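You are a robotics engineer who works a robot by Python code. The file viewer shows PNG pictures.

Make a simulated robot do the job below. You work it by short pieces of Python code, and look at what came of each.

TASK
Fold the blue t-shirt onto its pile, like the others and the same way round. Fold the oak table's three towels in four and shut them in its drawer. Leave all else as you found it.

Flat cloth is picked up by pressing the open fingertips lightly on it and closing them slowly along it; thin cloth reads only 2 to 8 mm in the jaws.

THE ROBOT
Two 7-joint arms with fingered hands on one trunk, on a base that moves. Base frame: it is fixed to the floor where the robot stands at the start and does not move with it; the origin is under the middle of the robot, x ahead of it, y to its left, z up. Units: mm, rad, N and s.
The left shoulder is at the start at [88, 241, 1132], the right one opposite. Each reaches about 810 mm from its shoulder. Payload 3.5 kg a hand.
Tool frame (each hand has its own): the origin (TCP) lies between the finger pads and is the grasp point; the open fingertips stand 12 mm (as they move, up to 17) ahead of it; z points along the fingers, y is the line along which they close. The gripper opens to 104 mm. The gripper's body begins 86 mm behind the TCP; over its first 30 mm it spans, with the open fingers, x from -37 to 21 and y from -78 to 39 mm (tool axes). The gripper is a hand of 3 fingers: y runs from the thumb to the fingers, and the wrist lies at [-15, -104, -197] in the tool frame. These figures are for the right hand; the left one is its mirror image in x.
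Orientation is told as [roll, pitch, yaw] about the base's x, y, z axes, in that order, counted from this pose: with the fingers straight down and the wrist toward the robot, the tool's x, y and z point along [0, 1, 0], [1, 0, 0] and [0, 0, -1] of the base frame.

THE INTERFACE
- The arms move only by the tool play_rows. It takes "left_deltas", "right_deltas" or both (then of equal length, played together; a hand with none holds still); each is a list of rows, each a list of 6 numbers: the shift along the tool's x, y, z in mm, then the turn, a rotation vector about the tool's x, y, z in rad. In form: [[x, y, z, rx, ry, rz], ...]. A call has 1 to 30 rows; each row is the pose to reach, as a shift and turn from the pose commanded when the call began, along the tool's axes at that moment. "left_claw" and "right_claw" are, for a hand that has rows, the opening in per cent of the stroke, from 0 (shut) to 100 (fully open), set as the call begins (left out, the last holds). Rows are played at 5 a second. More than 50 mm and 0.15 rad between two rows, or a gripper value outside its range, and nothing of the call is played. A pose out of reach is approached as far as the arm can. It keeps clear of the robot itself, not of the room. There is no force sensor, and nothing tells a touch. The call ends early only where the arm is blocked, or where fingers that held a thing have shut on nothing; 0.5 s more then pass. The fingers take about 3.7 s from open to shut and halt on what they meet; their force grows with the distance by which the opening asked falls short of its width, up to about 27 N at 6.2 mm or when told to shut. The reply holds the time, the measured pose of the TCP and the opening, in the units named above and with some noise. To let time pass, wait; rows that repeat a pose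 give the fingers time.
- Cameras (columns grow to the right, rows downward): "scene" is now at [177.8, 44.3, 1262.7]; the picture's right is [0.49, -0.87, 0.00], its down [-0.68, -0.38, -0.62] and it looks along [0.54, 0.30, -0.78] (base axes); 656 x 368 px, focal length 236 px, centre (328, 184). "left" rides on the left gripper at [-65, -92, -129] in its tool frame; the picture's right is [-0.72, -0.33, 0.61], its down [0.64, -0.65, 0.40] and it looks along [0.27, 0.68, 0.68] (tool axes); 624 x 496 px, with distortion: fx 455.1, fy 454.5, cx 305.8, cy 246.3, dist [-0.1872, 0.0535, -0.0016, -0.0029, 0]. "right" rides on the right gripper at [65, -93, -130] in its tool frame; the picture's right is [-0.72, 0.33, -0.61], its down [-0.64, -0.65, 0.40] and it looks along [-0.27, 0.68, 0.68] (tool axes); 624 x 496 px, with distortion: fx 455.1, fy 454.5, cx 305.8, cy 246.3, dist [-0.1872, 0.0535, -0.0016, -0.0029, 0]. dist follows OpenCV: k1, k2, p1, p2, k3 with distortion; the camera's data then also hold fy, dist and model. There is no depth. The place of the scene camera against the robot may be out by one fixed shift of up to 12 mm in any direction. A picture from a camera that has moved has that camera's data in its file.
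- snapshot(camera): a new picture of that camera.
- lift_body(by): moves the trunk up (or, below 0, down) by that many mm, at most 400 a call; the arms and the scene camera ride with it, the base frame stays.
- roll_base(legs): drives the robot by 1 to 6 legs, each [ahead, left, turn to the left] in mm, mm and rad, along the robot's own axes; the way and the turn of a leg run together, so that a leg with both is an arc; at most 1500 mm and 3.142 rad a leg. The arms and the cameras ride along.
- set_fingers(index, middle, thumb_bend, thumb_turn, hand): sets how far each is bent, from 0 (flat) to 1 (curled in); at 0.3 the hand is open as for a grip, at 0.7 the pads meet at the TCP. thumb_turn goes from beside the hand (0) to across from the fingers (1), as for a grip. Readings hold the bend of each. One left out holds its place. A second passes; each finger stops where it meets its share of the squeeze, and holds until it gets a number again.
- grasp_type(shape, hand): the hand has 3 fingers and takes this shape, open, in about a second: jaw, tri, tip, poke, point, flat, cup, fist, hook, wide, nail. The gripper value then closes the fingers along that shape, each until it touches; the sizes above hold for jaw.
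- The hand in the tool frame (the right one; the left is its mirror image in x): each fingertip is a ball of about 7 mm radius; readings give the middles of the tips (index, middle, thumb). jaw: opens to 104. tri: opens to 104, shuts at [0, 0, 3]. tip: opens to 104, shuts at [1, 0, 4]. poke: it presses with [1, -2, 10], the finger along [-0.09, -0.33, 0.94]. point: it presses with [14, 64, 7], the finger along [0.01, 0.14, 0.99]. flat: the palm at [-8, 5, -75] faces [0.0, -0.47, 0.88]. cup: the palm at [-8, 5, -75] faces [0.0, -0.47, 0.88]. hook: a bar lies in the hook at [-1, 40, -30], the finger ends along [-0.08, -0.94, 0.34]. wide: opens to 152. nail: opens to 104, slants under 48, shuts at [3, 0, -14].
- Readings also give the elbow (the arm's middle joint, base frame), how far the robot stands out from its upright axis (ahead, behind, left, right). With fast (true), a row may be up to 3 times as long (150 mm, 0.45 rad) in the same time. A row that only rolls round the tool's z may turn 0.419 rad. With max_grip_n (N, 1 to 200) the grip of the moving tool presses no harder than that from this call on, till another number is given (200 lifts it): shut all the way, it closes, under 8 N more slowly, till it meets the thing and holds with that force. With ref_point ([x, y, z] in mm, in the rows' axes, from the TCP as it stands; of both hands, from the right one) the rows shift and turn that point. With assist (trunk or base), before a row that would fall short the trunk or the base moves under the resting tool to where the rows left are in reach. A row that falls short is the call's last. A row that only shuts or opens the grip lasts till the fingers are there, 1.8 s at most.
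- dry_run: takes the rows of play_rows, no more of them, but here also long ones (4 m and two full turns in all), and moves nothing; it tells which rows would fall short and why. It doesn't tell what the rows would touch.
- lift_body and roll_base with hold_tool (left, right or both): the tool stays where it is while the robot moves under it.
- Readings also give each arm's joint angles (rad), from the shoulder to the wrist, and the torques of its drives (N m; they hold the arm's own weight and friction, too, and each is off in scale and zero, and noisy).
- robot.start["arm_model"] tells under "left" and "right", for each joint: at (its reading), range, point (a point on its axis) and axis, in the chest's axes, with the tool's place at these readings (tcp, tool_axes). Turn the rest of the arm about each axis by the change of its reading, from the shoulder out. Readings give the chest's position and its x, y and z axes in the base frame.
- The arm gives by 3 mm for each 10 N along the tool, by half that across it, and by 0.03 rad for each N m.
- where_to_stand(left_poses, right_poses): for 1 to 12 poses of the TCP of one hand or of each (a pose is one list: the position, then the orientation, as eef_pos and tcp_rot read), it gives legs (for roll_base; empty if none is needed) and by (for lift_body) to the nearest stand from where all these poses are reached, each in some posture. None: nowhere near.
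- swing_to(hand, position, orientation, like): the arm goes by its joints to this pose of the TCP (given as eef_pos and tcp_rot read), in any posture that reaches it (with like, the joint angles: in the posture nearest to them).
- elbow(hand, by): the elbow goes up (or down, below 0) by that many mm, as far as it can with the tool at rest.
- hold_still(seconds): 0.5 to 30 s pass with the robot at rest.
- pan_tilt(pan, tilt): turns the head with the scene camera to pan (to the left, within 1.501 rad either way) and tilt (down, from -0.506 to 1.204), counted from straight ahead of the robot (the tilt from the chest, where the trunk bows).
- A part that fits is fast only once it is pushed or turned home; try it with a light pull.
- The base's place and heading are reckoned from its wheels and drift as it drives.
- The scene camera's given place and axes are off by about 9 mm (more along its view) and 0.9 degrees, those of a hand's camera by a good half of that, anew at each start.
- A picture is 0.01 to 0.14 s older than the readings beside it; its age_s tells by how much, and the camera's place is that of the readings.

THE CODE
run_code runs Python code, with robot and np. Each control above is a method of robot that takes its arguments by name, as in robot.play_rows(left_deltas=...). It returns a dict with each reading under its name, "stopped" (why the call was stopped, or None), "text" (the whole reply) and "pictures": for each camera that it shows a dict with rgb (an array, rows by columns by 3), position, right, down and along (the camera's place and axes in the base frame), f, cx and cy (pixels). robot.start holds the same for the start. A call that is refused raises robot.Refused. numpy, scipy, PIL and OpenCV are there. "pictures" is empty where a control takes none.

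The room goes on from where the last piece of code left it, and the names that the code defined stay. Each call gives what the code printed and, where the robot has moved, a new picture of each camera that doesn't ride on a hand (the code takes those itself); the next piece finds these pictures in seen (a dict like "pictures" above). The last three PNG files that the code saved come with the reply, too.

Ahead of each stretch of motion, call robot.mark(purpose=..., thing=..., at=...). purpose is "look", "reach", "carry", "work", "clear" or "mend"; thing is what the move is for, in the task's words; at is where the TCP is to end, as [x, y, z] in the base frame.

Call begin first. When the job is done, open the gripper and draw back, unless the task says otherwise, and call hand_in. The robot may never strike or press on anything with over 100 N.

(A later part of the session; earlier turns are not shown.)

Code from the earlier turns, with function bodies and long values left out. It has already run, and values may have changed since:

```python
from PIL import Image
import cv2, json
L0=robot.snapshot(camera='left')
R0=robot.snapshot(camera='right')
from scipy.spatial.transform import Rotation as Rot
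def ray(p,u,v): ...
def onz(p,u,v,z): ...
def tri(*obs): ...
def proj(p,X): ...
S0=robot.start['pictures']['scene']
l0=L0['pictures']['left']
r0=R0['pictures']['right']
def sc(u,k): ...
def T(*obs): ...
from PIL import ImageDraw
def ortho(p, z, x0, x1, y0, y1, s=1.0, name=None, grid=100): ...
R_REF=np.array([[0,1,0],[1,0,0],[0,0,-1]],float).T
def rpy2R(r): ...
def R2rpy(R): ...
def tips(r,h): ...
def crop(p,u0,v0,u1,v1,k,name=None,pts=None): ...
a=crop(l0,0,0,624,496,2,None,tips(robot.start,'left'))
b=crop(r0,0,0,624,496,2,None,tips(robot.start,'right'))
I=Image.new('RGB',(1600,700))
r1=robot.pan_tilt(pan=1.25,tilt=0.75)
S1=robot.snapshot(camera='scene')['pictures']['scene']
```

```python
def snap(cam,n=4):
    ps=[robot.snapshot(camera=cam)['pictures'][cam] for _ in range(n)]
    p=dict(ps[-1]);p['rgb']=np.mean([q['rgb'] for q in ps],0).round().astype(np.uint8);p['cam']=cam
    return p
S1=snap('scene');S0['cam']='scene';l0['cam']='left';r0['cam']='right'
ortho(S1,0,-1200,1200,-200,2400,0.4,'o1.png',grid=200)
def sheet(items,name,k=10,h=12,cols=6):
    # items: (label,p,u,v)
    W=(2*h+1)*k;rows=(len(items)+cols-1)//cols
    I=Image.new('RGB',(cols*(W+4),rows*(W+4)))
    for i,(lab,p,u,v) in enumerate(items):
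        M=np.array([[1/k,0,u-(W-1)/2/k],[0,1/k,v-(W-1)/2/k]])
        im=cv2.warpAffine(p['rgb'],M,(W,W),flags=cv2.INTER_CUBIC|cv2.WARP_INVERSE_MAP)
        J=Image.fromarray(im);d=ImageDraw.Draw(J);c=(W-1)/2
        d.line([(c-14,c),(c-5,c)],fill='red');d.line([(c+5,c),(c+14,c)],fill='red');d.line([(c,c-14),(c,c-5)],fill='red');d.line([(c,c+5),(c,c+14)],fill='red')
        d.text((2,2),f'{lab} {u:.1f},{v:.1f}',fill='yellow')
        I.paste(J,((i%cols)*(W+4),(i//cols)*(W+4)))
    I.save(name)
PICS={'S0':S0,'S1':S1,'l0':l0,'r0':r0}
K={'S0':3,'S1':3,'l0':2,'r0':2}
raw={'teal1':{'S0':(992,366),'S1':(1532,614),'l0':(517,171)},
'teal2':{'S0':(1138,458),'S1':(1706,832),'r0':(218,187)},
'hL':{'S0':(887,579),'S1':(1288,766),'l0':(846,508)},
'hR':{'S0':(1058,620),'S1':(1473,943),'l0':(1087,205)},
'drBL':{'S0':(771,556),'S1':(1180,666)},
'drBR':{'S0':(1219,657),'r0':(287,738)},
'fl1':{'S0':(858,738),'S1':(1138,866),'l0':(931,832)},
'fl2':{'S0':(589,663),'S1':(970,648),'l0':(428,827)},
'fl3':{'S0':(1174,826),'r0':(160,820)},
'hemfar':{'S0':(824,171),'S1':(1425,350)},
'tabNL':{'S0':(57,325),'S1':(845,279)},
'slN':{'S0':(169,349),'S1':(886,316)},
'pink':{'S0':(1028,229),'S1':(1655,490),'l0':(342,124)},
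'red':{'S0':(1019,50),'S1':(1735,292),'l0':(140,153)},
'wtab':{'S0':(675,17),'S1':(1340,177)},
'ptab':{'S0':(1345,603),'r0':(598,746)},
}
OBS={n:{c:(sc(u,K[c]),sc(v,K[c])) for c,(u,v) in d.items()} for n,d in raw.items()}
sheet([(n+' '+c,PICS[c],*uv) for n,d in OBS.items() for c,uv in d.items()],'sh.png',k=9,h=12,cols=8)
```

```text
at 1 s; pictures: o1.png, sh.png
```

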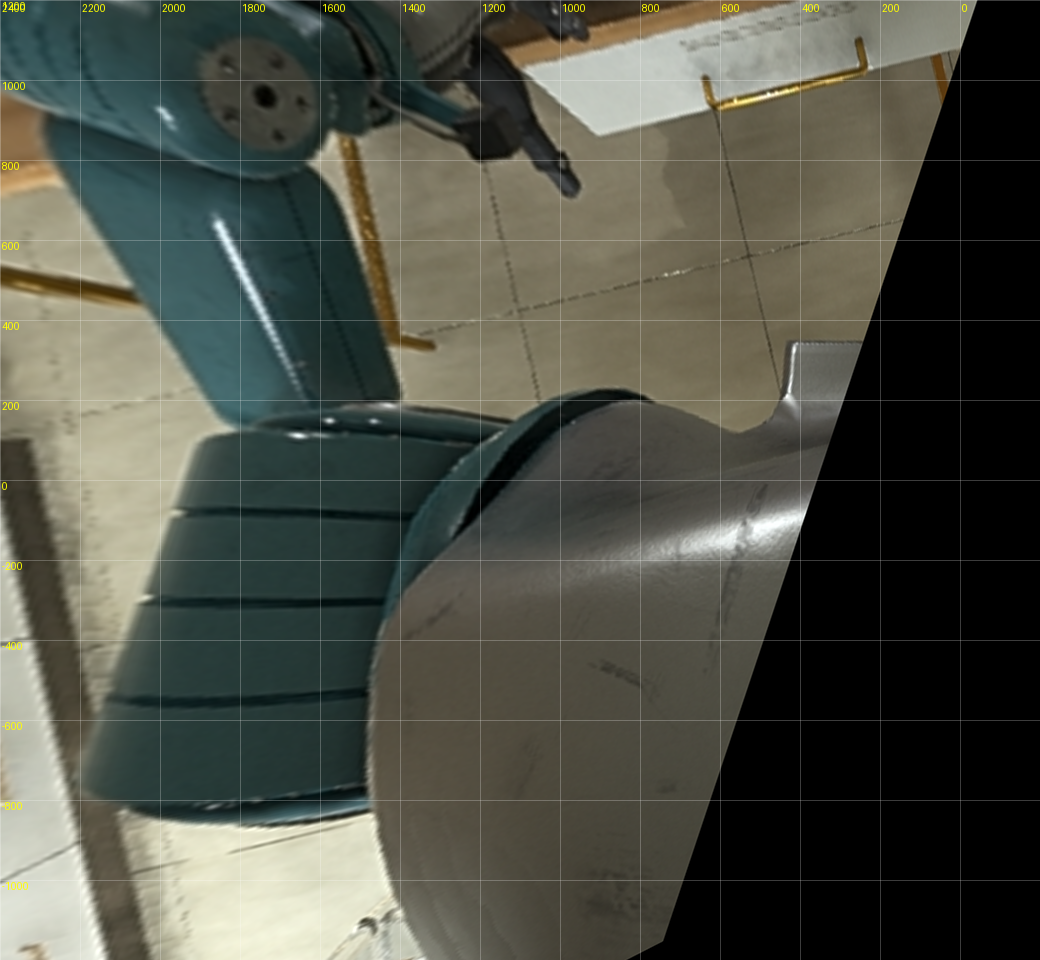

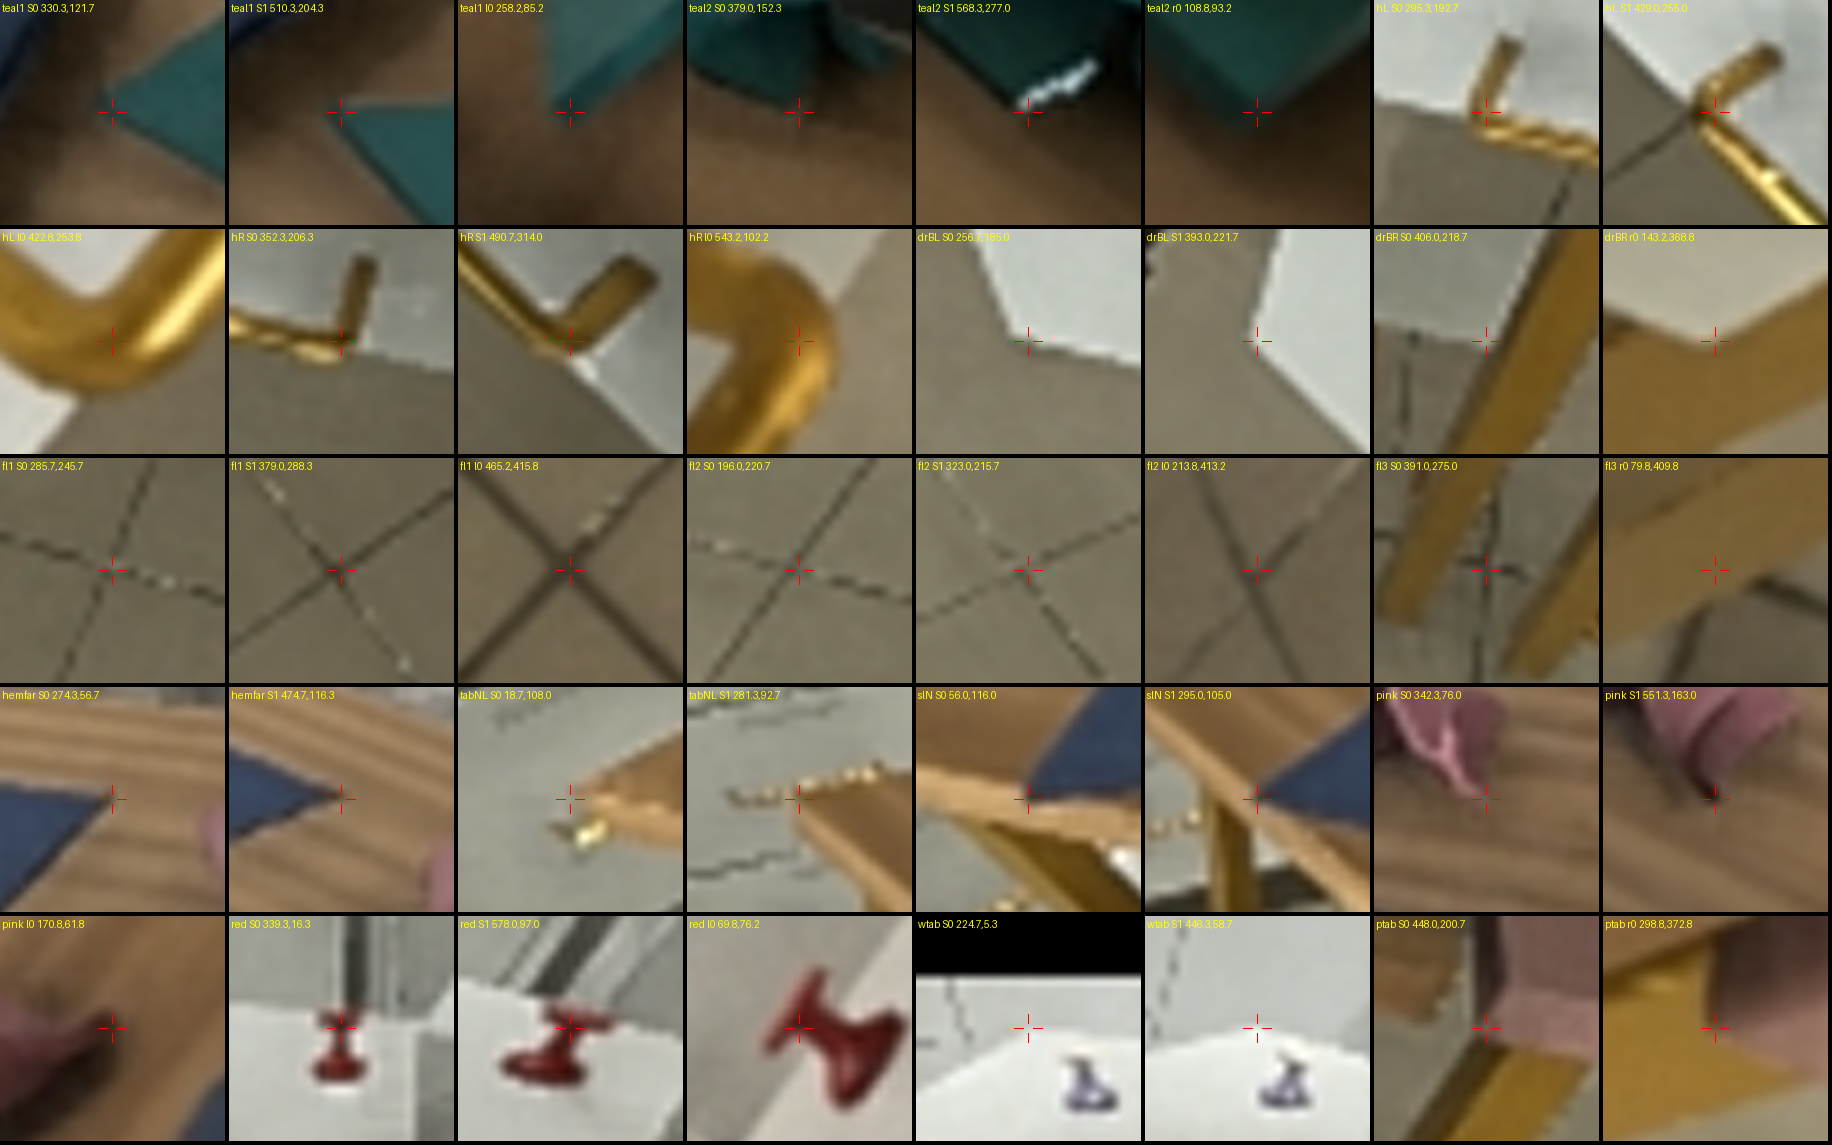

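```python
from scipy.optimize import least_squares
adj={('teal1','S0'):(-1.2,-.6),('teal1','S1'):(-1.3,-.8),('teal1','l0'):(-1.5,.3),('teal2','S0'):(0,-.5),('teal2','S1'):(-.8,-.2),('hL','S0'):(-.8,.8),('hL','S1'):(-1.4,.2),('hL','l0'):(-1.5,.5),('hR','S0'):(.2,.3),('hR','S1'):(-.3,.2),('drBL','S0'):(-1.3,0),('drBL','S1'):(-.5,.3),('drBR','S0'):(.3,.4),('drBR','r0'):(-.5,.5),('fl1','S0'):(.3,0),('fl2','S0'):(-.7,.2),('fl2','S1'):(-.3,0),('fl2','l0'):(0,1),('hemfar','S0'):(.5,0),('hemfar','S1'):(.5,-.3),('tabNL','S0'):(1.3,-.3),('tabNL','S1'):(-.8,-.3),('slN','S0'):(-.5,-.2),('slN','S1'):(0,-.5),('red','S0'):(-.2,-1),('red','S1'):(1,-1.1),('red','l0'):(-.6,-2),('wtab','S1'):(-.3,-.5),('ptab','S0'):(-.7,1.3),('ptab','r0'):(-.7,0)}
for (n,c),d in adj.items(): OBS[n][c]=(OBS[n][c][0]+d[0],OBS[n][c][1]+d[1])
del OBS['fl3'],OBS['pink']
ZK={'fl1':0,'fl2':0}
tl=tips(robot.start,'left');tr=tips(robot.start,'right')
KN=[('S0',tl[2],(219.4,193.7),1.2),('S0',tl[0],(260.4,157.6),2),('S0',tr[2],(418.8,196.6),1.2),('S1',tl[2],(sc(1114,3),sc(654,3)),1.2),('S1',tl[0],(sc(1268,3),sc(620,3)),2),
('l0',tl[0],(sc(578,2),sc(437,2)),2.5),('l0',tl[1],(sc(530,2),sc(482,2)),2.5),('l0',tl[2],(sc(772,2),sc(915,2)),8),
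('r0',tr[0],(sc(657,2),sc(460,2)),2.5),('r0',tr[1],(sc(708,2),sc(509,2)),2.5),('r0',tr[2],(sc(452,2),sc(985,2)),8)]
for p in PICS.values(): p['head']=-0.005
def fix(p,C=None):
    C=CAL if C is None else C
    c=C[p['cam']];A=np.array([p['right'],p['down'],p['along']],float).T
    U,_,V=np.linalg.svd(A);A=U@V
    q=dict(p);B=A@Rot.from_rotvec(c[3:6]).as_matrix()
    q['position']=np.array(p['position'],float)+A@c[:3]
    if p['cam']=='scene': q['position']=q['position']+Rot.from_euler('z',p.get('head',0)).apply(c[6:9])
    q['right'],q['down'],q['along']=B.T
    return q
def unpack(x): return {'scene':x[:9],'left':x[9:15],'right':x[15:21]}
def runBA(OBS,KN,ZK,verbose=True,extra=None):
    names=list(OBS)
    X0=[]
    for n in names:
        if n in ZK: c=list(OBS[n])[0];X0.append(onz(PICS[c],*OBS[n][c],ZK[n]))
        else:
            x=tri(*[(PICS[c],*uv) for c,uv in OBS[n].items()])[0];X0.append(x)
    sig=np.array([5,5,8,.01,.01,.01,6,6,6]+[3,3,4.5,.006,.006,.006]*2)
    def f(x,show=False):
        C=unpack(x);P={k:fix(p,C) for k,p in PICS.items()};r=list(x[:21]/sig);X=x[21:].reshape(-1,3)
        for n,Xn in zip(names,X):
            e=[]
            for c,uv in OBS[n].items():
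                d=proj(P[c],Xn)-uv;e.append((c,d.round(1).tolist()));r+=list(np.nan_to_num(d,nan=99)/0.7)
            if n in ZK:r.append((Xn[2]-ZK[n])/1.)
            if show:print(n,Xn.round(1),e)
        for c,Xk,uv,s in KN:
            d=proj(P[c],Xk)-uv;r+=list(d/s)
            if show:print('known',c,d.round(1))
        if extra: r+=list(extra(dict(zip(names,X)),P))
        return np.array(r)
    s=least_squares(f,np.r_[np.zeros(21),np.ravel(X0)],x_scale=np.r_[sig,np.full(3*len(names),10)],loss='soft_l1')
    if verbose:f(s.x,True)
    cov=np.linalg.pinv(s.jac.T@s.jac);print('sd',np.sqrt(np.diag(cov))[:21].round(4))
    return unpack(s.x),dict(zip(names,s.x[21:].reshape(-1,3)))
np.set_printoptions(suppress=True,precision=4,linewidth=160)
CAL,PTS=runBA(OBS,KN,ZK);print(CAL)
```

```text
teal1 [765.5 366.8 788.6] [('S0', [-0.2, -0.1]), ('S1', [0.1, 0.7]), ('l0', [-0.1, 0.0])]
teal2 [678.7 159.3 810.5] [('S0', [-0.9, 0.4]), ('S1', [0.3, -0.2]), ('r0', [0.1, 0.0])]
hL [507.4 341.7 699.4] [('S0', [0.1, -0.1]), ('S1', [0.5, -0.7]), ('l0', [0.2, 0.2])]
hR [555.6 168.9 690.1] [('S0', [0.5, -0.0]), ('S1', [-0.1, -0.3]), ('l0', [0.1, 0.0])]
drBL [504.3 511.1 642.2] [('S0', [-0.0, -0.0]), ('S1', [-0.0, 0.0])]
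drBR [611.8  18.6 659.7] [('S0', [0.0, -0.0]), ('r0', [-0.0, -0.0])]
fl1 [560.4 547.8   0. ] [('S0', [-1.3, 1.1]), ('S1', [-1.4, 1.3]), ('l0', [-0.5, -0.8])]
fl2 [ 882.4 1295.4    0. ] [('S0', [33.5, -55.5]), ('S1', [48.2, -28.1]), ('l0', [0.5, 31.4])]
hemfar [1061.1  818.9  800.5] [('S0', [-0.0, 0.0]), ('S1', [0.0, -0.0])]
tabNL [ 306.8 1548.4  736.3] [('S0', [0.0, -0.3]), ('S1', [-0.2, 0.4])]
slN [ 332.3 1225.3  788.9] [('S0', [0.0, -0.3]), ('S1', [-0.2, 0.4])]
red [1828.4  881.5  770.6] [('S0', [0.4, -0.1]), ('S1', [-0.7, -0.7]), ('l0', [0.3, -0.2])]
wtab [1649.9 1738.8  768.6] [('S0', [0.0, -0.1]), ('S1', [-0.0, 0.1])]
ptab [630.1 -52.9 774.6] [('S0', [0.0, -0.0]), ('r0', [-0.0, 0.0])]
known S0 [-0.1  0.7]
known S0 [0.1 1.4]
known S0 [ 0.2 -0.9]
known S1 [0.1 1.1]
known S1 [-1.3  1.6]
known l0 [-0.4 -1.3]
known l0 [-2.1  0.2]
known l0 [0.1 4.6]
known r0 [ 0.2 -0.5]
known r0 [-0.8  1. ]
known r0 [ 2.6 -1.3]
sd [2.9813 3.7728 4.1184 0.0045 0.0047 0.004  2.9619 3.2488 4.9015 1.6042 2.1061 3.9863 0.0089 0.0061 0.0064 1.2952 1.4597 3.3368 0.0061 0.0052 0.0055]
{'scene': array([ 3.2266, -0.8216, -3.8872,  0.0156, -0.0099,  0.0022,  6.5572, -2.4834,  2.1033]), 'left': array([-3.3252,  2.3578, -5.6811, -0.0186,  0.0089, -0.0079]), 'right': array([ 0.4729,  1.9432,  4.6354, -0.0021,  0.0005,  0.0003])}
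at 1 s; pictures: none, as the robot has not moved
```

```python
for c,uv in OBS['fl2'].items(): print(c,uv,onz(fix(PICS[c]),*uv,0))
for c,uv in OBS['fl1'].items(): print(c,uv,onz(fix(PICS[c]),*uv,0))
```

```text
S0 (195.3, 220.86666666666665) [ 428.7264 1133.4638    0.    ]
S1 (322.7, 215.66666666666666) [ 432.3381 1139.8024    0.    ]
l0 (213.75, 414.25) [ 980.7561 1265.4641    0.    ]
S0 (285.9666666666667, 245.66666666666666) [569.388  544.9208   0.    ]
S1 (379.0, 288.3333333333333) [571.0133 551.4442  -0.    ]
l0 (465.25, 415.75) [558.2629 547.8211   0.    ]
at 1 s; pictures: none, as the robot has not moved
```

```python
OBS['fl4']={'l0':OBS['fl2'].pop('l0')};ZK['fl4']=0
def extra(X,P):
    z=X['tabNL'][2]
    a=X['fl2']-X['fl1'];b=X['fl4']-X['fl2']
    return [(X['hemfar'][2]-z-3)/1.5,(X['slN'][2]-z-3)/1.5,(X['teal1'][2]-z-5)/4,(X['hL'][2]-X['hR'][2])/1.,(X['drBL'][2]-X['drBR'][2])/1.5,(np.linalg.norm(a)-np.linalg.norm(b))/3,a@b/600/3]
CAL,PTS=runBA(OBS,KN,ZK,extra=extra);print(CAL)
```

```text
teal1 [748.3 360.2 802.3] [('S0', [-0.6, -0.4]), ('S1', [0.3, 0.3]), ('l0', [0.1, 0.1])]
teal2 [677.9 159.7 811.3] [('S0', [-0.6, 0.2]), ('S1', [0.2, -0.1]), ('r0', [0.0, 0.0])]
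hL [510.2 341.2 696.8] [('S0', [1.1, -0.3]), ('S1', [1.0, -0.6]), ('l0', [0.2, 0.5])]
hR [550.3 168.2 696.6] [('S0', [0.3, 0.2]), ('S1', [-0.7, -0.2]), ('l0', [-0.0, -0.3])]
drBL [492.5 496.7 661.9] [('S0', [-0.1, -0.0]), ('S1', [0.1, 0.1])]
drBR [610.6  19.5 661.9] [('S0', [0.2, 0.0]), ('r0', [-0.0, -0.0])]
fl1 [567.8 549.8  -0. ] [('S0', [-0.4, -0.6]), ('S1', [-0.2, 0.1]), ('l0', [0.2, -0.0])]
fl2 [ 424.6 1132.3    0.1] [('S0', [0.4, -0.1]), ('S1', [-0.3, 0.5])]
hemfar [1055.5  818.6  800.1] [('S0', [0.1, 0.0]), ('S1', [-0.1, -0.1])]
tabNL [ 287.  1375.2  797. ] [('S0', [-0.3, -0.1]), ('S1', [0.6, 0.5])]
slN [ 324.5 1196.1  800. ] [('S0', [0.0, -0.2]), ('S1', [-0.2, 0.2])]
red [1650.1  800.   819.4] [('S0', [-0.0, 0.0]), ('S1', [-0.0, -0.1]), ('l0', [0.0, -0.0])]
wtab [1615.7 1712.8  774. ] [('S0', [-0.0, 0.0]), ('S1', [0.0, -0.0])]
ptab [627.8 -50.8 777.9] [('S0', [0.0, -0.0]), ('r0', [-0.0, 0.0])]
fl4 [1006.7 1274.9   -0.1] [('l0', [-0.2, -0.0])]
known S0 [-0.2  0.6]
known S0 [0.1 1.3]
known S0 [ 0.4 -0.4]
known S1 [-0.4  0.7]
known S1 [-1.5  1.3]
known l0 [-0.5 -0.5]
known l0 [-1.5  0.8]
known l0 [-1.6 -3.7]
known r0 [ 0.4 -0.3]
known r0 [-0.7  1.2]
known r0 [ 3.4 -2.5]
sd [2.6391 3.6072 3.9263 0.0034 0.0039 0.0034 2.8209 2.9553 4.7874 1.2364 1.3439 3.921  0.0045 0.0039 0.0035 1.3043 1.4422 3.2417 0.0059 0.0052 0.0055]
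{'scene': array([ 3.2444, -0.757 , -4.0969,  0.0135, -0.0138, -0.0005,  9.2233, -3.1892,  1.9136]), 'left': array([ -2.0954,   5.0777, -10.1544,  -0.0057,   0.0038,  -0.0001]), 'right': array([ 0.5114,  1.9047,  3.7928, -0.0019, -0.0003,  0.001 ])}
at 1 s; pictures: none, as the robot has not moved
```

```python
ZT=798.
f0=fix(S0);f1=fix(S1)
for n,(u,v) in {'NR':(1336,570),'FR':(1326,193),'FL':(492,101),'NL':(61,324),'edge':(900,497)}.items(): print(n,onz(f0,sc(u,3),sc(v,3),ZT))
for n,(u,v) in {'FL':(1150,210),'NL':(843,278),'e':(1850,1100),'e2':(1400,738)}.items(): print(n,onz(f1,sc(u,3),sc(v,3),ZT))
TH=0.2405; TO=np.array([622.,-25.,0])
def t2b(P):
    P=np.asarray(P,float);c,s=np.cos(TH),np.sin(TH);return P@np.array([[c,s,0],[-s,c,0],[0,0,1]])+TO
def b2t(P):
    P=np.asarray(P,float)-TO;c,s=np.cos(TH),np.sin(TH);return P@np.array([[c,s,0],[-s,c,0],[0,0,1]]).T
def top(p,z,x0,x1,y0,y1,s=1.0,name=None,grid=100,pts=None,gain=1.0):
    xs=x1-(np.arange(int((x1-x0)*s))+.5)/s; ys=y1-(np.arange(int((y1-y0)*s))+.5)/s
    Y,X=np.meshgrid(ys,xs); P=t2b(np.stack([X,Y,np.full_like(X,z)],-1))
    uv=np.nan_to_num(proj(fix(p),P),nan=-100).astype(np.float32)
    im=cv2.remap(p['rgb'],uv[...,0],uv[...,1],cv2.INTER_CUBIC)
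    if gain!=1: im=(255*(im/255.)**(1/gain)).astype(np.uint8)
    I=Image.fromarray(im);d=ImageDraw.Draw(I,'RGBA')
    if grid:
        for x in range(int(np.ceil(x0/grid)*grid),int(x1)+1,grid):
            r=(x1-x)*s;d.line([(0,r),(I.width,r)],fill=(255,255,255,50));d.text((2,r),str(x),fill=(255,255,0,255))
        for y in range(int(np.ceil(y0/grid)*grid),int(y1)+1,grid):
            c=(y1-y)*s;d.line([(c,0),(c,I.height)],fill=(255,255,255,50));d.text((c+2,2),str(y),fill=(255,255,0,255))
    if pts is not None:
        for q in pts:
            c=(y1-q[1])*s;r=(x1-q[0])*s;d.ellipse([c-4,r-4,c+4,r+4],outline=(255,0,0,255))
    if name:I.save(name)
    return I
top(S0,ZT,-100,900,-100,1600,1.0,'o0.png');top(S1,ZT,-100,900,-100,1600,1.0,'o1.png')
print(b2t([0,0,0]),{k:b2t(v).round(0) for k,v in PTS.items()})
```

```text
NR [645.1263 -33.9764 798.    ]
FR [1345.6193  132.7382  798.    ]
FL [1006.5115 1547.4381  798.    ]
NL [ 287.1287 1370.7531  798.    ]
edge [537.77   332.5423 798.    ]
FL [ 985.5402 1547.5052  798.    ]
NL [ 285.6014 1381.2167  798.    ]
e [613.1232  27.5694 798.    ]
e2 [545.1144 290.2022 798.    ]
[-598.1435  172.4336    0.    ] {'teal1': array([214., 344., 802.]), 'teal2': array([ 98., 166., 811.]), 'hL': array([-21., 382., 697.]), 'hR': array([-24., 205., 697.]), 'drBL': array([ -2., 537., 662.]), 'drBR': array([ -0.,  46., 662.]), 'fl1': array([ 84., 571.,  -0.]), 'fl2': array([  84., 1171.,    0.]), 'hemfar': array([622., 716., 800.]), 'tabNL': array([   8., 1440.,  797.]), 'slN': array([   2., 1257.,  800.]), 'red': array([1195.,  556.,  819.]), 'wtab': array([1379., 1451.,  774.]), 'ptab': array([ -1., -26., 778.]), 'fl4': array([ 683., 1171.,   -0.])}
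at 1 s; pictures: o0.png, o1.png
```

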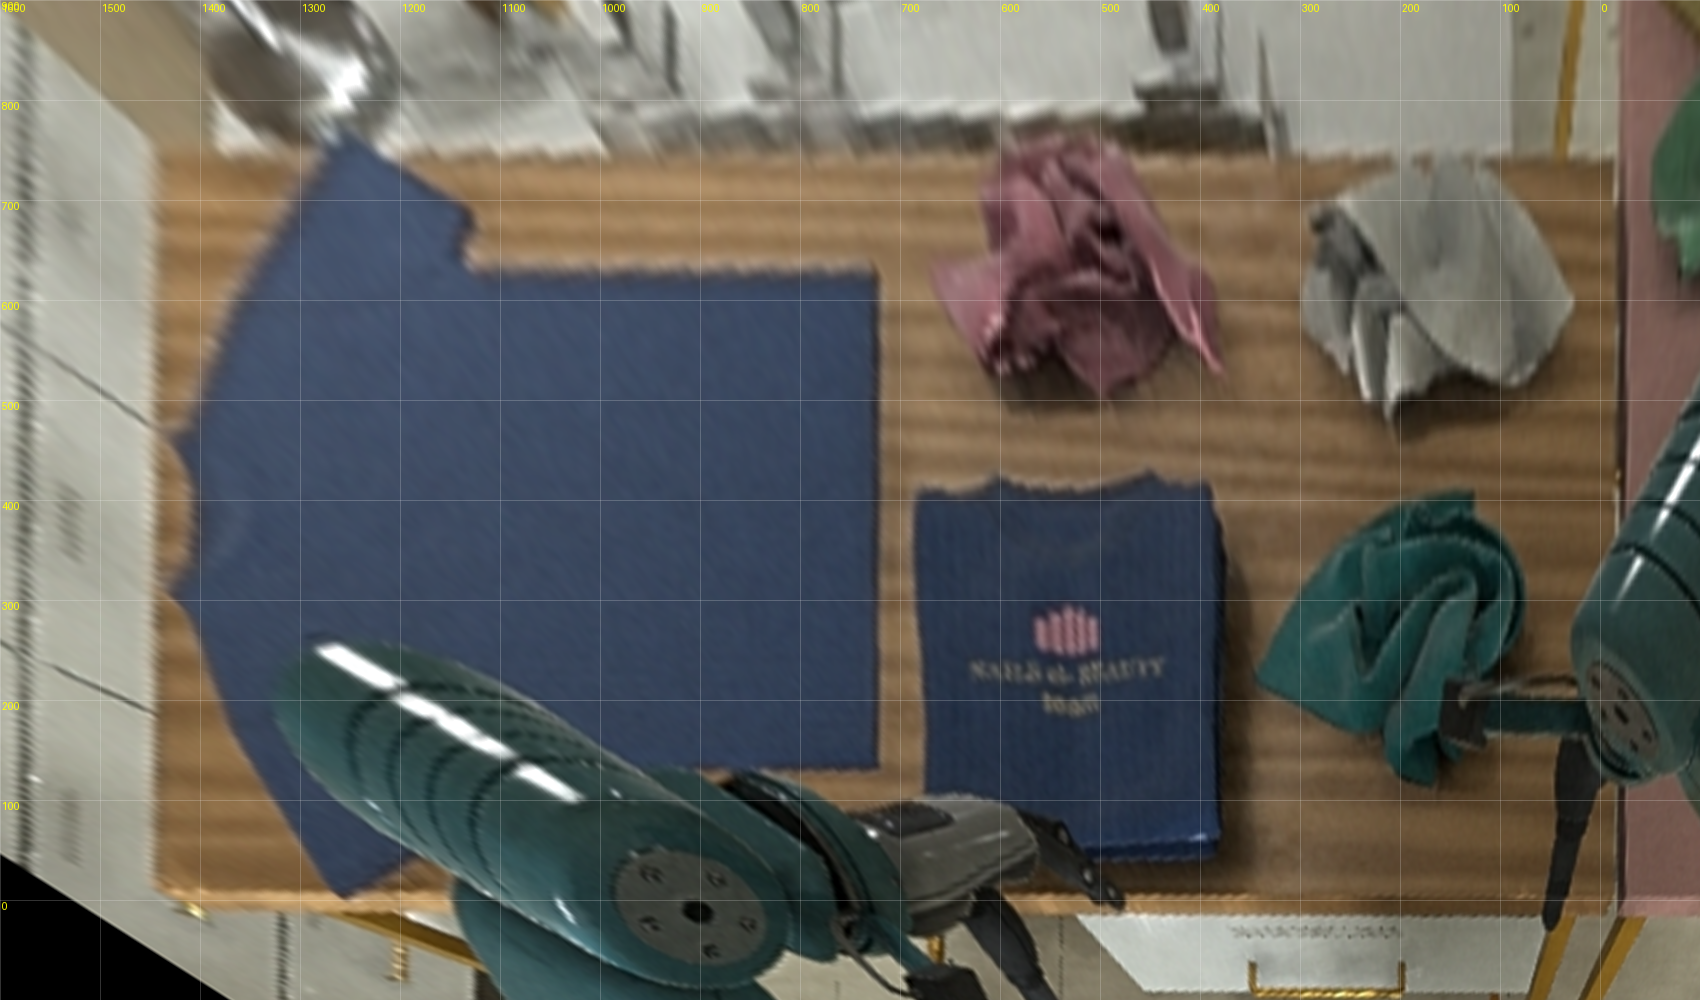

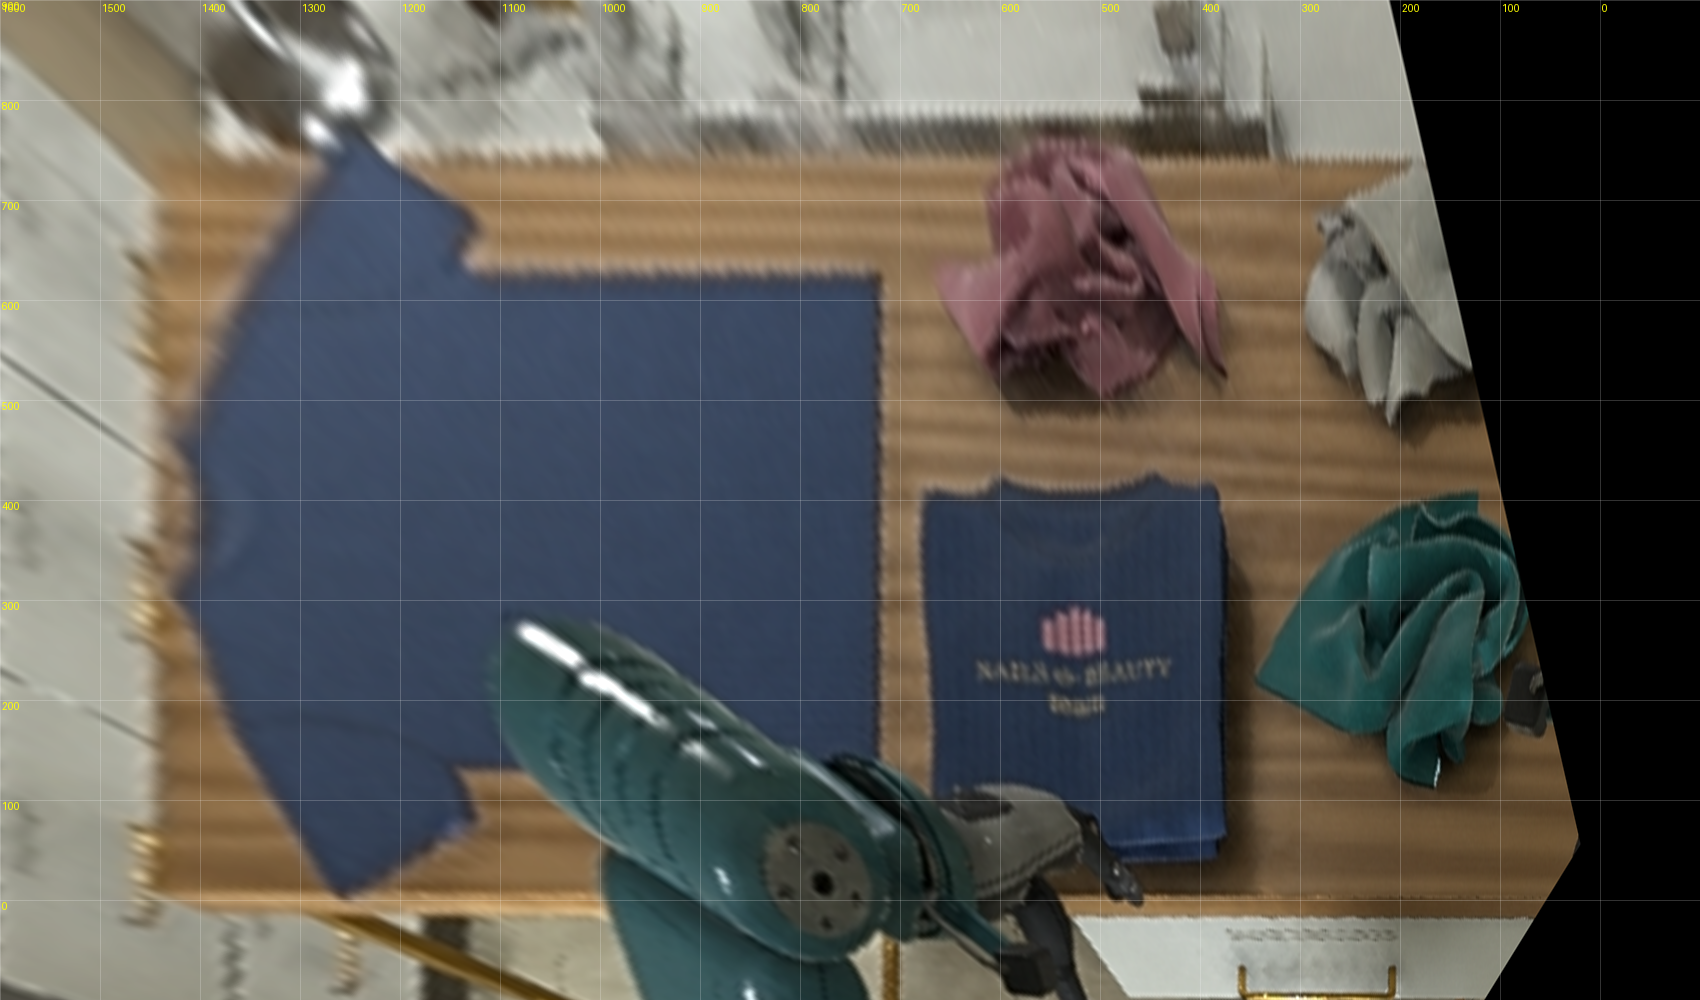

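```python
robot.mark(purpose='look',thing='room between the base and the oak table',at=[380,365,899])
r=robot.pan_tilt(pan=0,tilt=0.95)
S2=snap('scene');S2['head']=-0.005
Image.fromarray(S2['rgb']).resize((1968,1104),Image.LANCZOS).save('s1.png')
def RT(yaw=0,pitch=0,roll=0):
    # tool orientation in base frame; yaw about table z, pitch>0 = fingers tilt forward (away from wrist side), roll about hand's forward axis
    return Rot.from_euler('z',TH+yaw).as_matrix()@Rot.from_euler('y',-pitch).as_matrix()@Rot.from_euler('x',roll).as_matrix()@R_REF
def pose(P,**k): return list(map(float,t2b(P)))+list(map(float,R2rpy(RT(**k))))
for pit in (0,0.3,0.6):
  for x in (650,720):
    w=robot.where_to_stand(left_poses=[pose([x,1245,812],pitch=pit)],right_poses=[pose([610,740,812],pitch=pit)])
    print(pit,x,w['text'])
```

```text
0 650 legs: [[300.0, 975.0, 0.0], [0.0, 0.0, 0.262]]
by: 0.0
0 720 legs: None
by: None
0.3 650 legs: [[300.0, 975.0, 0.0], [0.0, 0.0, 0.262]]
by: 0.0
0.3 720 legs: [[300.0, 900.0, 0.0]]
by: 0.0
0.6 650 legs: [[300.0, 975.0, 0.0], [0.0, 0.0, 0.262]]
by: 0.0
0.6 720 legs: [[300.0, 900.0, 0.0]]
by: 0.0
at 3 s; pictures: scene, s1.png
```

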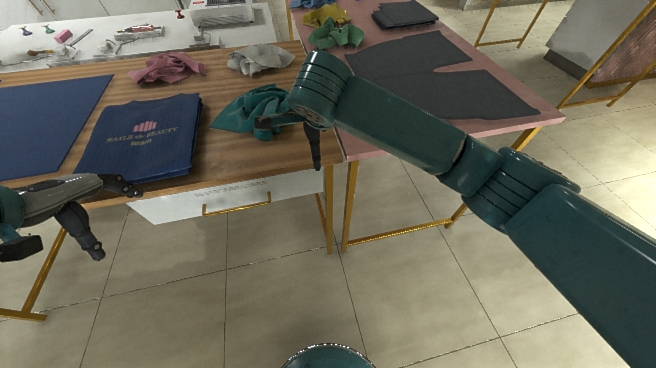

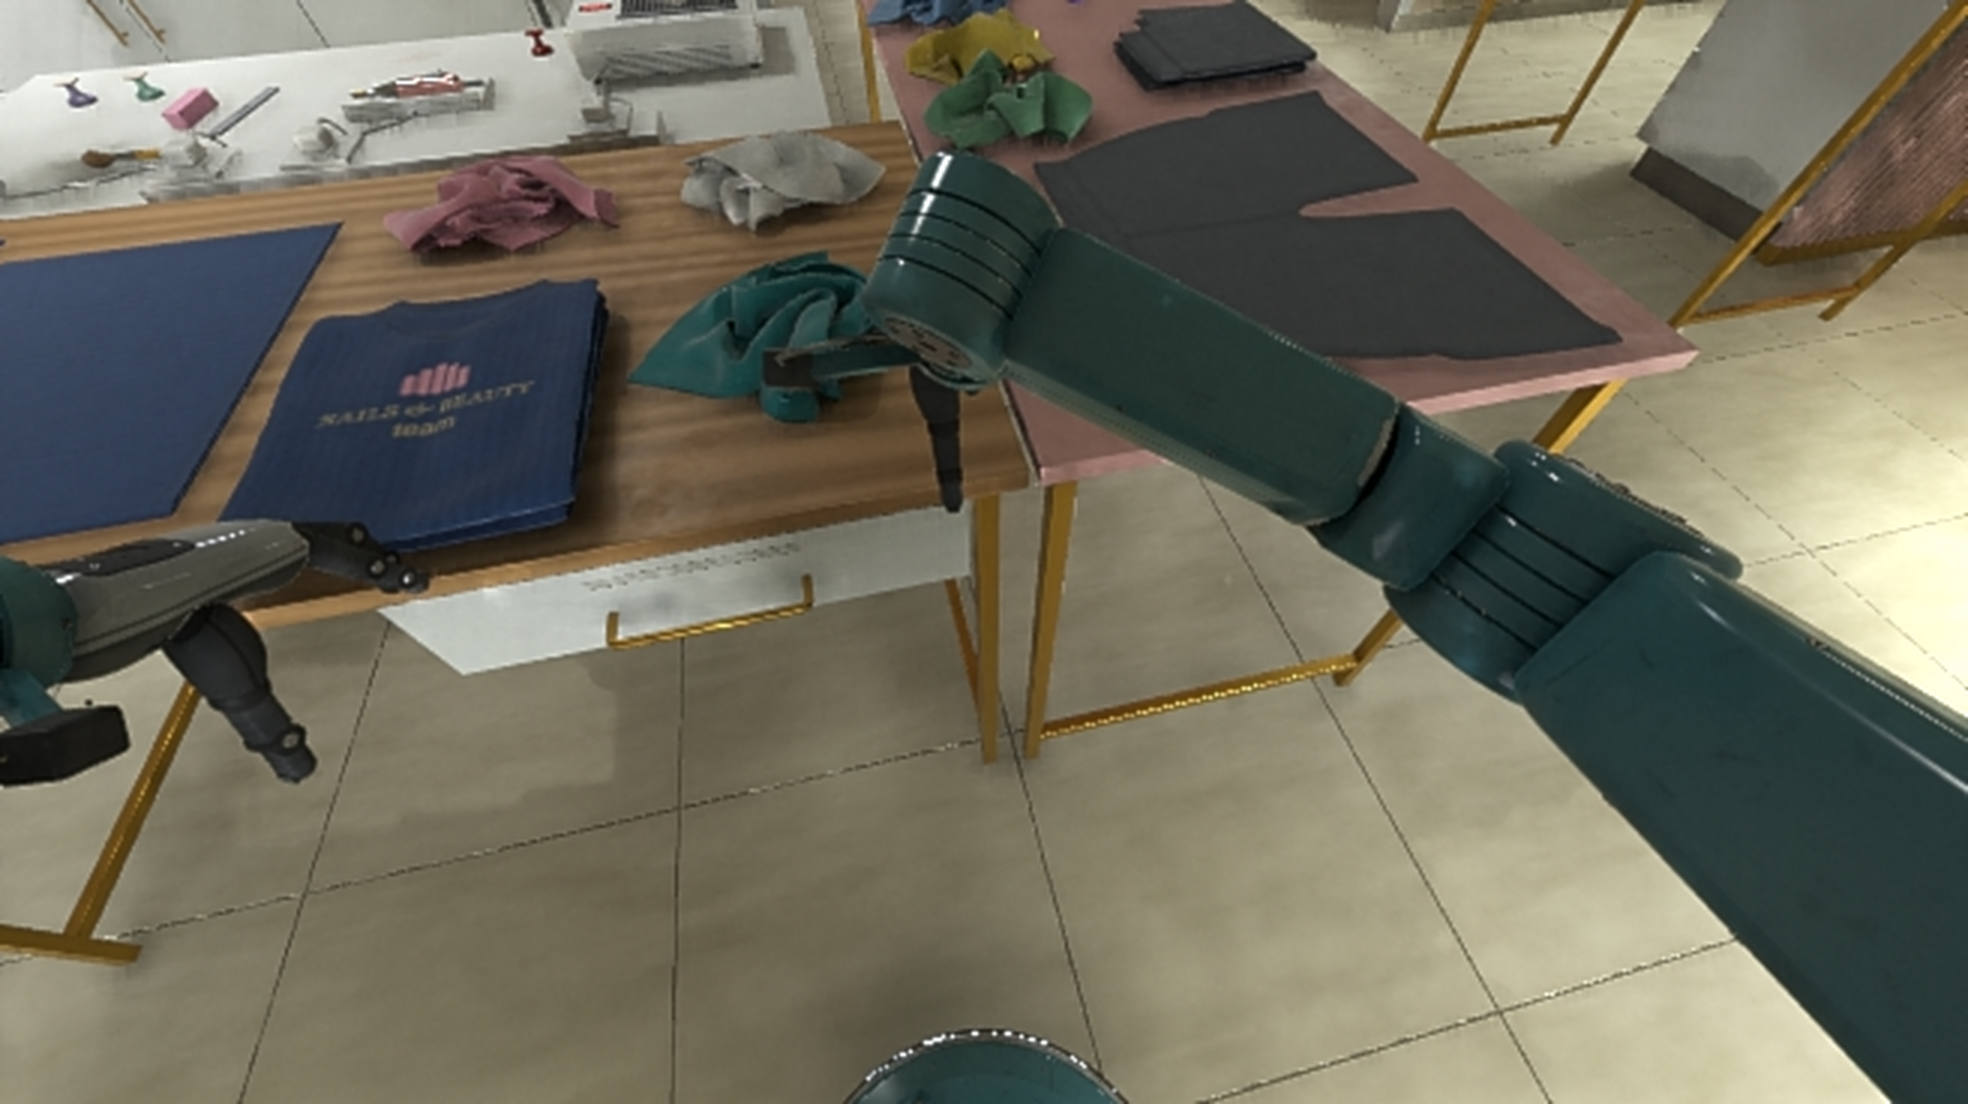

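```python
import ast,re
for y in (300,700):
  for x in (300,400,500,550,600,650,700,750,800,900):
    w=robot.where_to_stand(right_poses=[pose([x,y,812],pitch=0)])
    l=w.get('legs')
    print(y,x,l,w.get('by'),None if not l else b2t([l[0][0],l[0][1],0]).round(0))
```

```text
300 300 [[300.0, 300.0, 0.0]] 0.0 [-235.  392.    0.]
300 400 [[300.0, 225.0, 0.0], [0.0, 0.0, 0.262]] -100.0 [-253.  320.    0.]
300 500 [[375.0, 375.0, 0.0], [0.0, 0.0, 0.262]] 0.0 [-145.  447.    0.]
300 550 [[375.0, 375.0, 0.0], [0.0, 0.0, 0.524]] 0.0 [-145.  447.    0.]
300 600 [[375.0, 225.0, 0.0], [0.0, 0.0, 1.047]] 0.0 [-180.  302.    0.]
300 650 [[375.0, 375.0, 0.0], [0.0, 0.0, 1.047]] 0.0 [-145.  447.    0.]
300 700 [[375.0, 375.0, 0.0], [0.0, 0.0, 1.047]] 0.0 [-145.  447.    0.]
300 750 None None None
300 800 None None None
300 900 None None None
700 300 [[300.0, 600.0, 0.0]] 0.0 [-164.  684.    0.]
700 400 [[300.0, 675.0, 0.0]] 0.0 [-146.  757.    0.]
700 500 [[375.0, 675.0, 0.0], [0.0, 0.0, 0.262]] 0.0 [-73. 739.   0.]
700 550 [[375.0, 450.0, 0.0], [0.0, 0.0, 1.047]] 0.0 [-127.  520.    0.]
700 600 [[300.0, 600.0, 0.0], [0.0, 0.0, 1.047]] 0.0 [-164.  684.    0.]
700 650 [[375.0, 450.0, 0.0], [0.0, 0.0, 1.571]] 0.0 [-127.  520.    0.]
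700 700 [[375.0, 525.0, 0.0], [0.0, 0.0, 1.571]] 0.0 [-109.  593.    0.]
700 750 [[375.0, 525.0, 0.0], [0.0, 0.0, 1.571]] 0.0 [-109.  593.    0.]
700 800 None None None
700 900 None None None
at 3 s; pictures: scene
```

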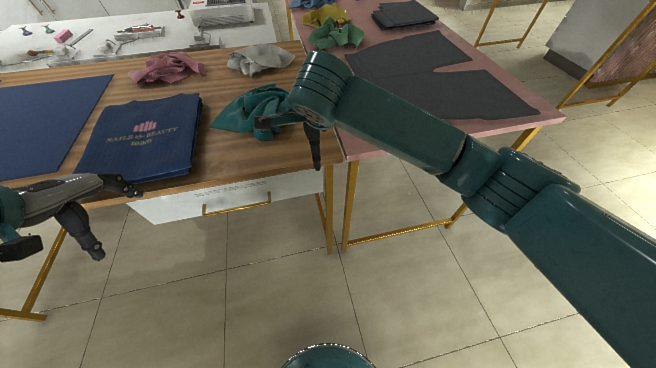

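```python
from scipy.spatial.transform import Slerp
ST=dict(r)   # last reading
CMD={}
def sync(hs=('left','right')):
    for h in hs: CMD[h]=(np.array(ST[h+'_eef_pos'],float),rpy2R(ST[h+'_tcp_rot']))
sync()
def rows_from(p0,R0,path):
    return [list(map(float,np.r_[R0.T@(p-p0),Rot.from_matrix(R0.T@R).as_rotvec()])) for p,R in path]
def W(x,y,z,yaw=0,pitch=0,roll=0): return (t2b([x,y,z]),RT(yaw,pitch,roll))
def stand():
    x,y,h=ST['robot x, y, heading'];q=b2t([x,y,0]);return np.array([q[0],q[1],h-TH])
def as_if(path,s):
    # poses that, from where the robot is now, equal the path seen from stand s=(x,y,heading) in the table frame
    x,y,h=ST['robot x, y, heading'];Rz=Rot.from_euler('z',h-(s[2]+TH)).as_matrix();o=t2b([s[0],s[1],0]);dz=np.array([0,0,s[3] if len(s)>3 else 0])
    return [(Rz@(p-o)+[x,y,0]-dz,Rz@R) for p,R in path]
def dry(left=None,right=None,s=None):
    a={}
    for h,pa in (('left',left),('right',right)):
        if pa: a[h+'_deltas']=rows_from(*CMD[h],as_if(pa,s) if s is not None else pa)
    try: return robot.dry_run(**a)['text']
    except robot.Refused as e: return 'REFUSED '+str(e)
def nearfold(xg,y,xf=240,n=6,p0=0,p1=-0.5,yaw=0):
    R=xf-xg
    return [W(xf-R*np.cos(a),y,812+0.7*R*np.sin(a),yaw=yaw,pitch=p0+(p1-p0)*a/np.pi) for a in np.linspace(0,np.pi,n)]
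for sx in (-300,-260,-220,-180):
  for p1 in (0,-0.4):
    print(sx,p1,dry([W(100,1245,900)]+nearfold(45,1245,p1=p1),[W(160,740,900)]+nearfold(165,740,p1=p1),(sx,1000,0)))
```

```text
-300 0 left hand would fall short: row 1, 2, 3, 4 (row 1: joint 4 at its end (1 is at the shoulder); short by 116.0 mm and 0.0 rad; another posture of the arm reaches the last pose; with assist the robot looks for a place from which the rows are in reach)
left fingertips at the last pose, as now bent (base frame): [[796.0, 236.0, 809.0], [798.0, 253.0, 808.0], [679.0, 243.0, 810.0]]
right fingertips at the last pose, as now bent (base frame): [[674.0, -256.0, 809.0], [675.0, -273.0, 808.0], [557.0, -262.0, 810.0]]
-300 -0.4 left hand would fall short: row 1, 2, 3, 7 (row 1: joint 4 at its end (1 is at the shoulder); short by 116.0 mm and 0.0 rad; the last pose is in reach with the trunk moved by -150.0 mm; with assist the robot looks for a place from which the rows are in reach)
left fingertips at the last pose, as now bent (base frame): [[791.0, 236.0, 787.0], [791.0, 253.0, 785.0], [683.0, 243.0, 833.0]]
right fingertips at the last pose, as now bent (base frame): [[668.0, -256.0, 787.0], [669.0, -273.0, 785.0], [561.0, -262.0, 833.0]]
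-260 0 left hand would fall short: row 1, 2, 3, 4 (row 1: joint 4 at its end (1 is at the shoulder); short by 120.0 mm and 0.0 rad; another posture of the arm reaches the last pose; with assist the robot looks for a place from which the rows are in reach)
left fingertips at the last pose, as now bent (base frame): [[756.0, 236.0, 809.0], [758.0, 253.0, 808.0], [639.0, 243.0, 810.0]]
right fingertips at the last pose, as now bent (base frame): [[634.0, -256.0, 809.0], [635.0, -273.0, 808.0], [517.0, -261.0, 810.0]]
-260 -0.4 left hand would fall short: row 1, 2, 3, 4, 7 (row 1: joint 4 at its end (1 is at the shoulder); short by 120.0 mm and 0.0 rad; the last pose is in reach with the trunk moved by -150.0 mm; with assist the robot looks for a place from which the rows are in reach)
left fingertips at the last pose, as now bent (base frame): [[751.0, 236.0, 787.0], [751.0, 253.0, 785.0], [643.0, 243.0, 833.0]]
right fingertips at the last pose, as now bent (base frame): [[628.0, -256.0, 787.0], [629.0, -273.0, 785.0], [521.0, -261.0, 833.0]]
-220 0 left hand would fall short: row 1, 2, 3, 4 (row 1: joint 4 at its end (1 is at the shoulder); short by 132.0 mm and 0.0 rad; another posture of the arm reaches the last pose; with assist the robot looks for a place from which the rows are in reach)
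right hand would fall short: row 1, 2, 3 (row 1: joint 4 at its end (1 is at the shoulder); short by 76.0 mm and 0.0 rad; another posture of the arm reaches the last pose; with assist the robot looks for a place from which the rows are in reach)
left fingertips at the last pose, as now bent (base frame): [[716.0, 236.0, 809.0], [718.0, 253.0, 808.0], [599.0, 243.0, 810.0]]
right fingertips at the last pose, as now bent (base frame): [[594.0, -256.0, 809.0], [595.0, -273.0, 808.0], [477.0, -261.0, 810.0]]
-220 -0.4 left hand would fall short: row 1, 2, 3, 4 (row 1: joint 4 at its end (1 is at the shoulder); short by 132.0 mm and 0.0 rad; another posture of the arm reaches the last pose; with assist the robot looks for a place from which the rows are in reach)
right hand would fall short: row 1, 2, 3 (row 1: joint 4 at its end (1 is at the shoulder); short by 76.0 mm and 0.0 rad; another posture of the arm reaches the last pose; with assist the robot looks for a place from which the rows are in reach)
left fingertips at the last pose, as now bent (base frame): [[711.0, 236.0, 787.0], [711.0, 253.0, 785.0], [603.0, 243.0, 833.0]]
right fingertips at the last pose, as now bent (base frame): [[588.0, -256.0, 787.0], [589.0, -273.0, 785.0], [481.0, -261.0, 833.0]]
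-180 0 left hand would fall short: row 1, 2, 3, 4, 5 (row 1: joint 4 at its end (1 is at the shoulder); short by 153.0 mm and 0.0 rad; another posture of the arm reaches the last pose; with assist the robot looks for a place from which the rows are in reach)
right hand would fall short: row 1, 2, 3, 4, 5 (row 1: joint 4 at its end (1 is at the shoulder); short by 122.0 mm and 0.0 rad; another posture of the arm reaches the last pose; with assist the robot looks for a place from which the rows are in reach)
left fingertips at the last pose, as now bent (base frame): [[676.0, 237.0, 809.0], [678.0, 254.0, 808.0], [559.0, 243.0, 810.0]]
right fingertips at the last pose, as now bent (base frame): [[554.0, -256.0, 809.0], [555.0, -273.0, 808.0], [437.0, -261.0, 810.0]]
-180 -0.4 left hand would fall short: row 1, 2, 3, 4, 5 (row 1: joint 4 at its end (1 is at the shoulder); short by 153.0 mm and 0.0 rad; another posture of the arm reaches the last pose; with assist the robot looks for a place from which the rows are in reach)
right hand would fall short: row 1, 2, 3, 4 (row 1: joint 4 at its end (1 is at the shoulder); short by 122.0 mm and 0.0 rad; another posture of the arm reaches the last pose; with assist the robot looks for a place from which the rows are in reach)
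left fingertips at the last pose, as now bent (base frame): [[671.0, 237.0, 787.0], [671.0, 254.0, 785.0], [563.0, 243.0, 833.0]]
right fingertips at the last pose, as now bent (base frame): [[548.0, -256.0, 787.0], [549.0, -273.0, 785.0], [441.0, -261.0, 833.0]]
at 3 s; pictures: scene
```

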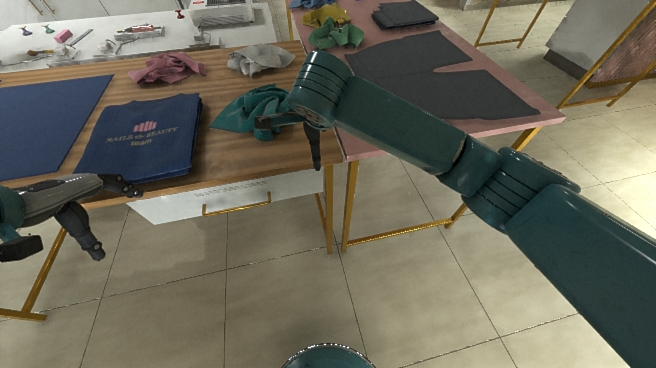

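```python
AM=robot.start['arm_model']
def rodr(a,t):
    K=np.array([[0,-a[2],a[1]],[a[2],0,-a[0]],[-a[1],a[0],0]]);return np.eye(3)+np.sin(t)*K+(1-np.cos(t))*K@K
for h in AM:
    m=AM[h];m['A']=np.array(m['axis'])/np.linalg.norm(m['axis'],axis=1)[:,None];m['P']=np.array(m['point']);m['lo'],m['hi']=np.array(m['range']).T
def fk(h,q,jac=False):
    m=AM[h];R=np.eye(3);t=np.zeros(3);ax=[];pt=[]
    for i in range(7):
        ax.append(R@m['A'][i]);pt.append(R@m['P'][i]+t)
        Ri=rodr(m['A'][i],q[i]-m['at'][i]);t=t+R@(m['P'][i]-Ri@m['P'][i]);R=R@Ri
    p=R@np.array(m['tcp'])+t;Rt=R@np.array(m['tool_axes']).T
    if jac:
        ax=np.array(ax);pt=np.array(pt);return p,Rt,np.vstack([np.cross(ax,p-pt).T,ax.T]),pt
    return p,Rt
def chest(r=None):
    r=r or ST;return np.array(r['chest position']),np.array(r['chest axes']).T
c,Rc=chest()
for h in ('left','right'):
    p,R=fk(h,ST[h+'_joint angles']);print(Rc@p+c,R2rpy(Rc@R))
    for q4 in (0.035,0.3,0.6,1,1.5,2,2.3,2.51):
        q=np.array(AM[h]['at']);q[3]=q4;pt=fk(h,q,True)[3];print(h,q4,np.linalg.norm(pt[5]-pt[1]).round(),end='; ')
    print()
    p,R,J,pt=fk(h,AM[h]['at'],True);print(((pt-p)@R).round())
```

```text
[379.7163 365.1697 898.9825] [ 0.0012  0.0009 -0.002 ]
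left 0.035 581.0; left 0.3 582.0; left 0.6 571.0; left 1 537.0; left 1.5 464.0; left 2 362.0; left 2.3 290.0; left 2.51 236.0; 
[[-192. -291. -233.]
 [-125. -292. -233.]
 [ -59. -307. -173.]
 [ 105. -315.  -36.]
 [  90. -235.  -82.]
 [  15. -104. -197.]
 [  15.  -71. -153.]]
[566.5421  21.1888 899.8454] [-0.0015  0.      0.0007]
right 0.035 581.0; right 0.3 582.0; right 0.6 571.0; right 1 537.0; right 1.5 464.0; right 2 362.0; right 2.3 290.0; right 2.51 236.0; 
[[-195. -479. -232.]
 [-262. -479. -232.]
 [-270. -397. -193.]
 [-264. -200. -112.]
 [-186. -152. -131.]
 [ -15. -104. -197.]
 [ -15.  -71. -153.]]
at 3 s; pictures: none, as the robot has not moved
```

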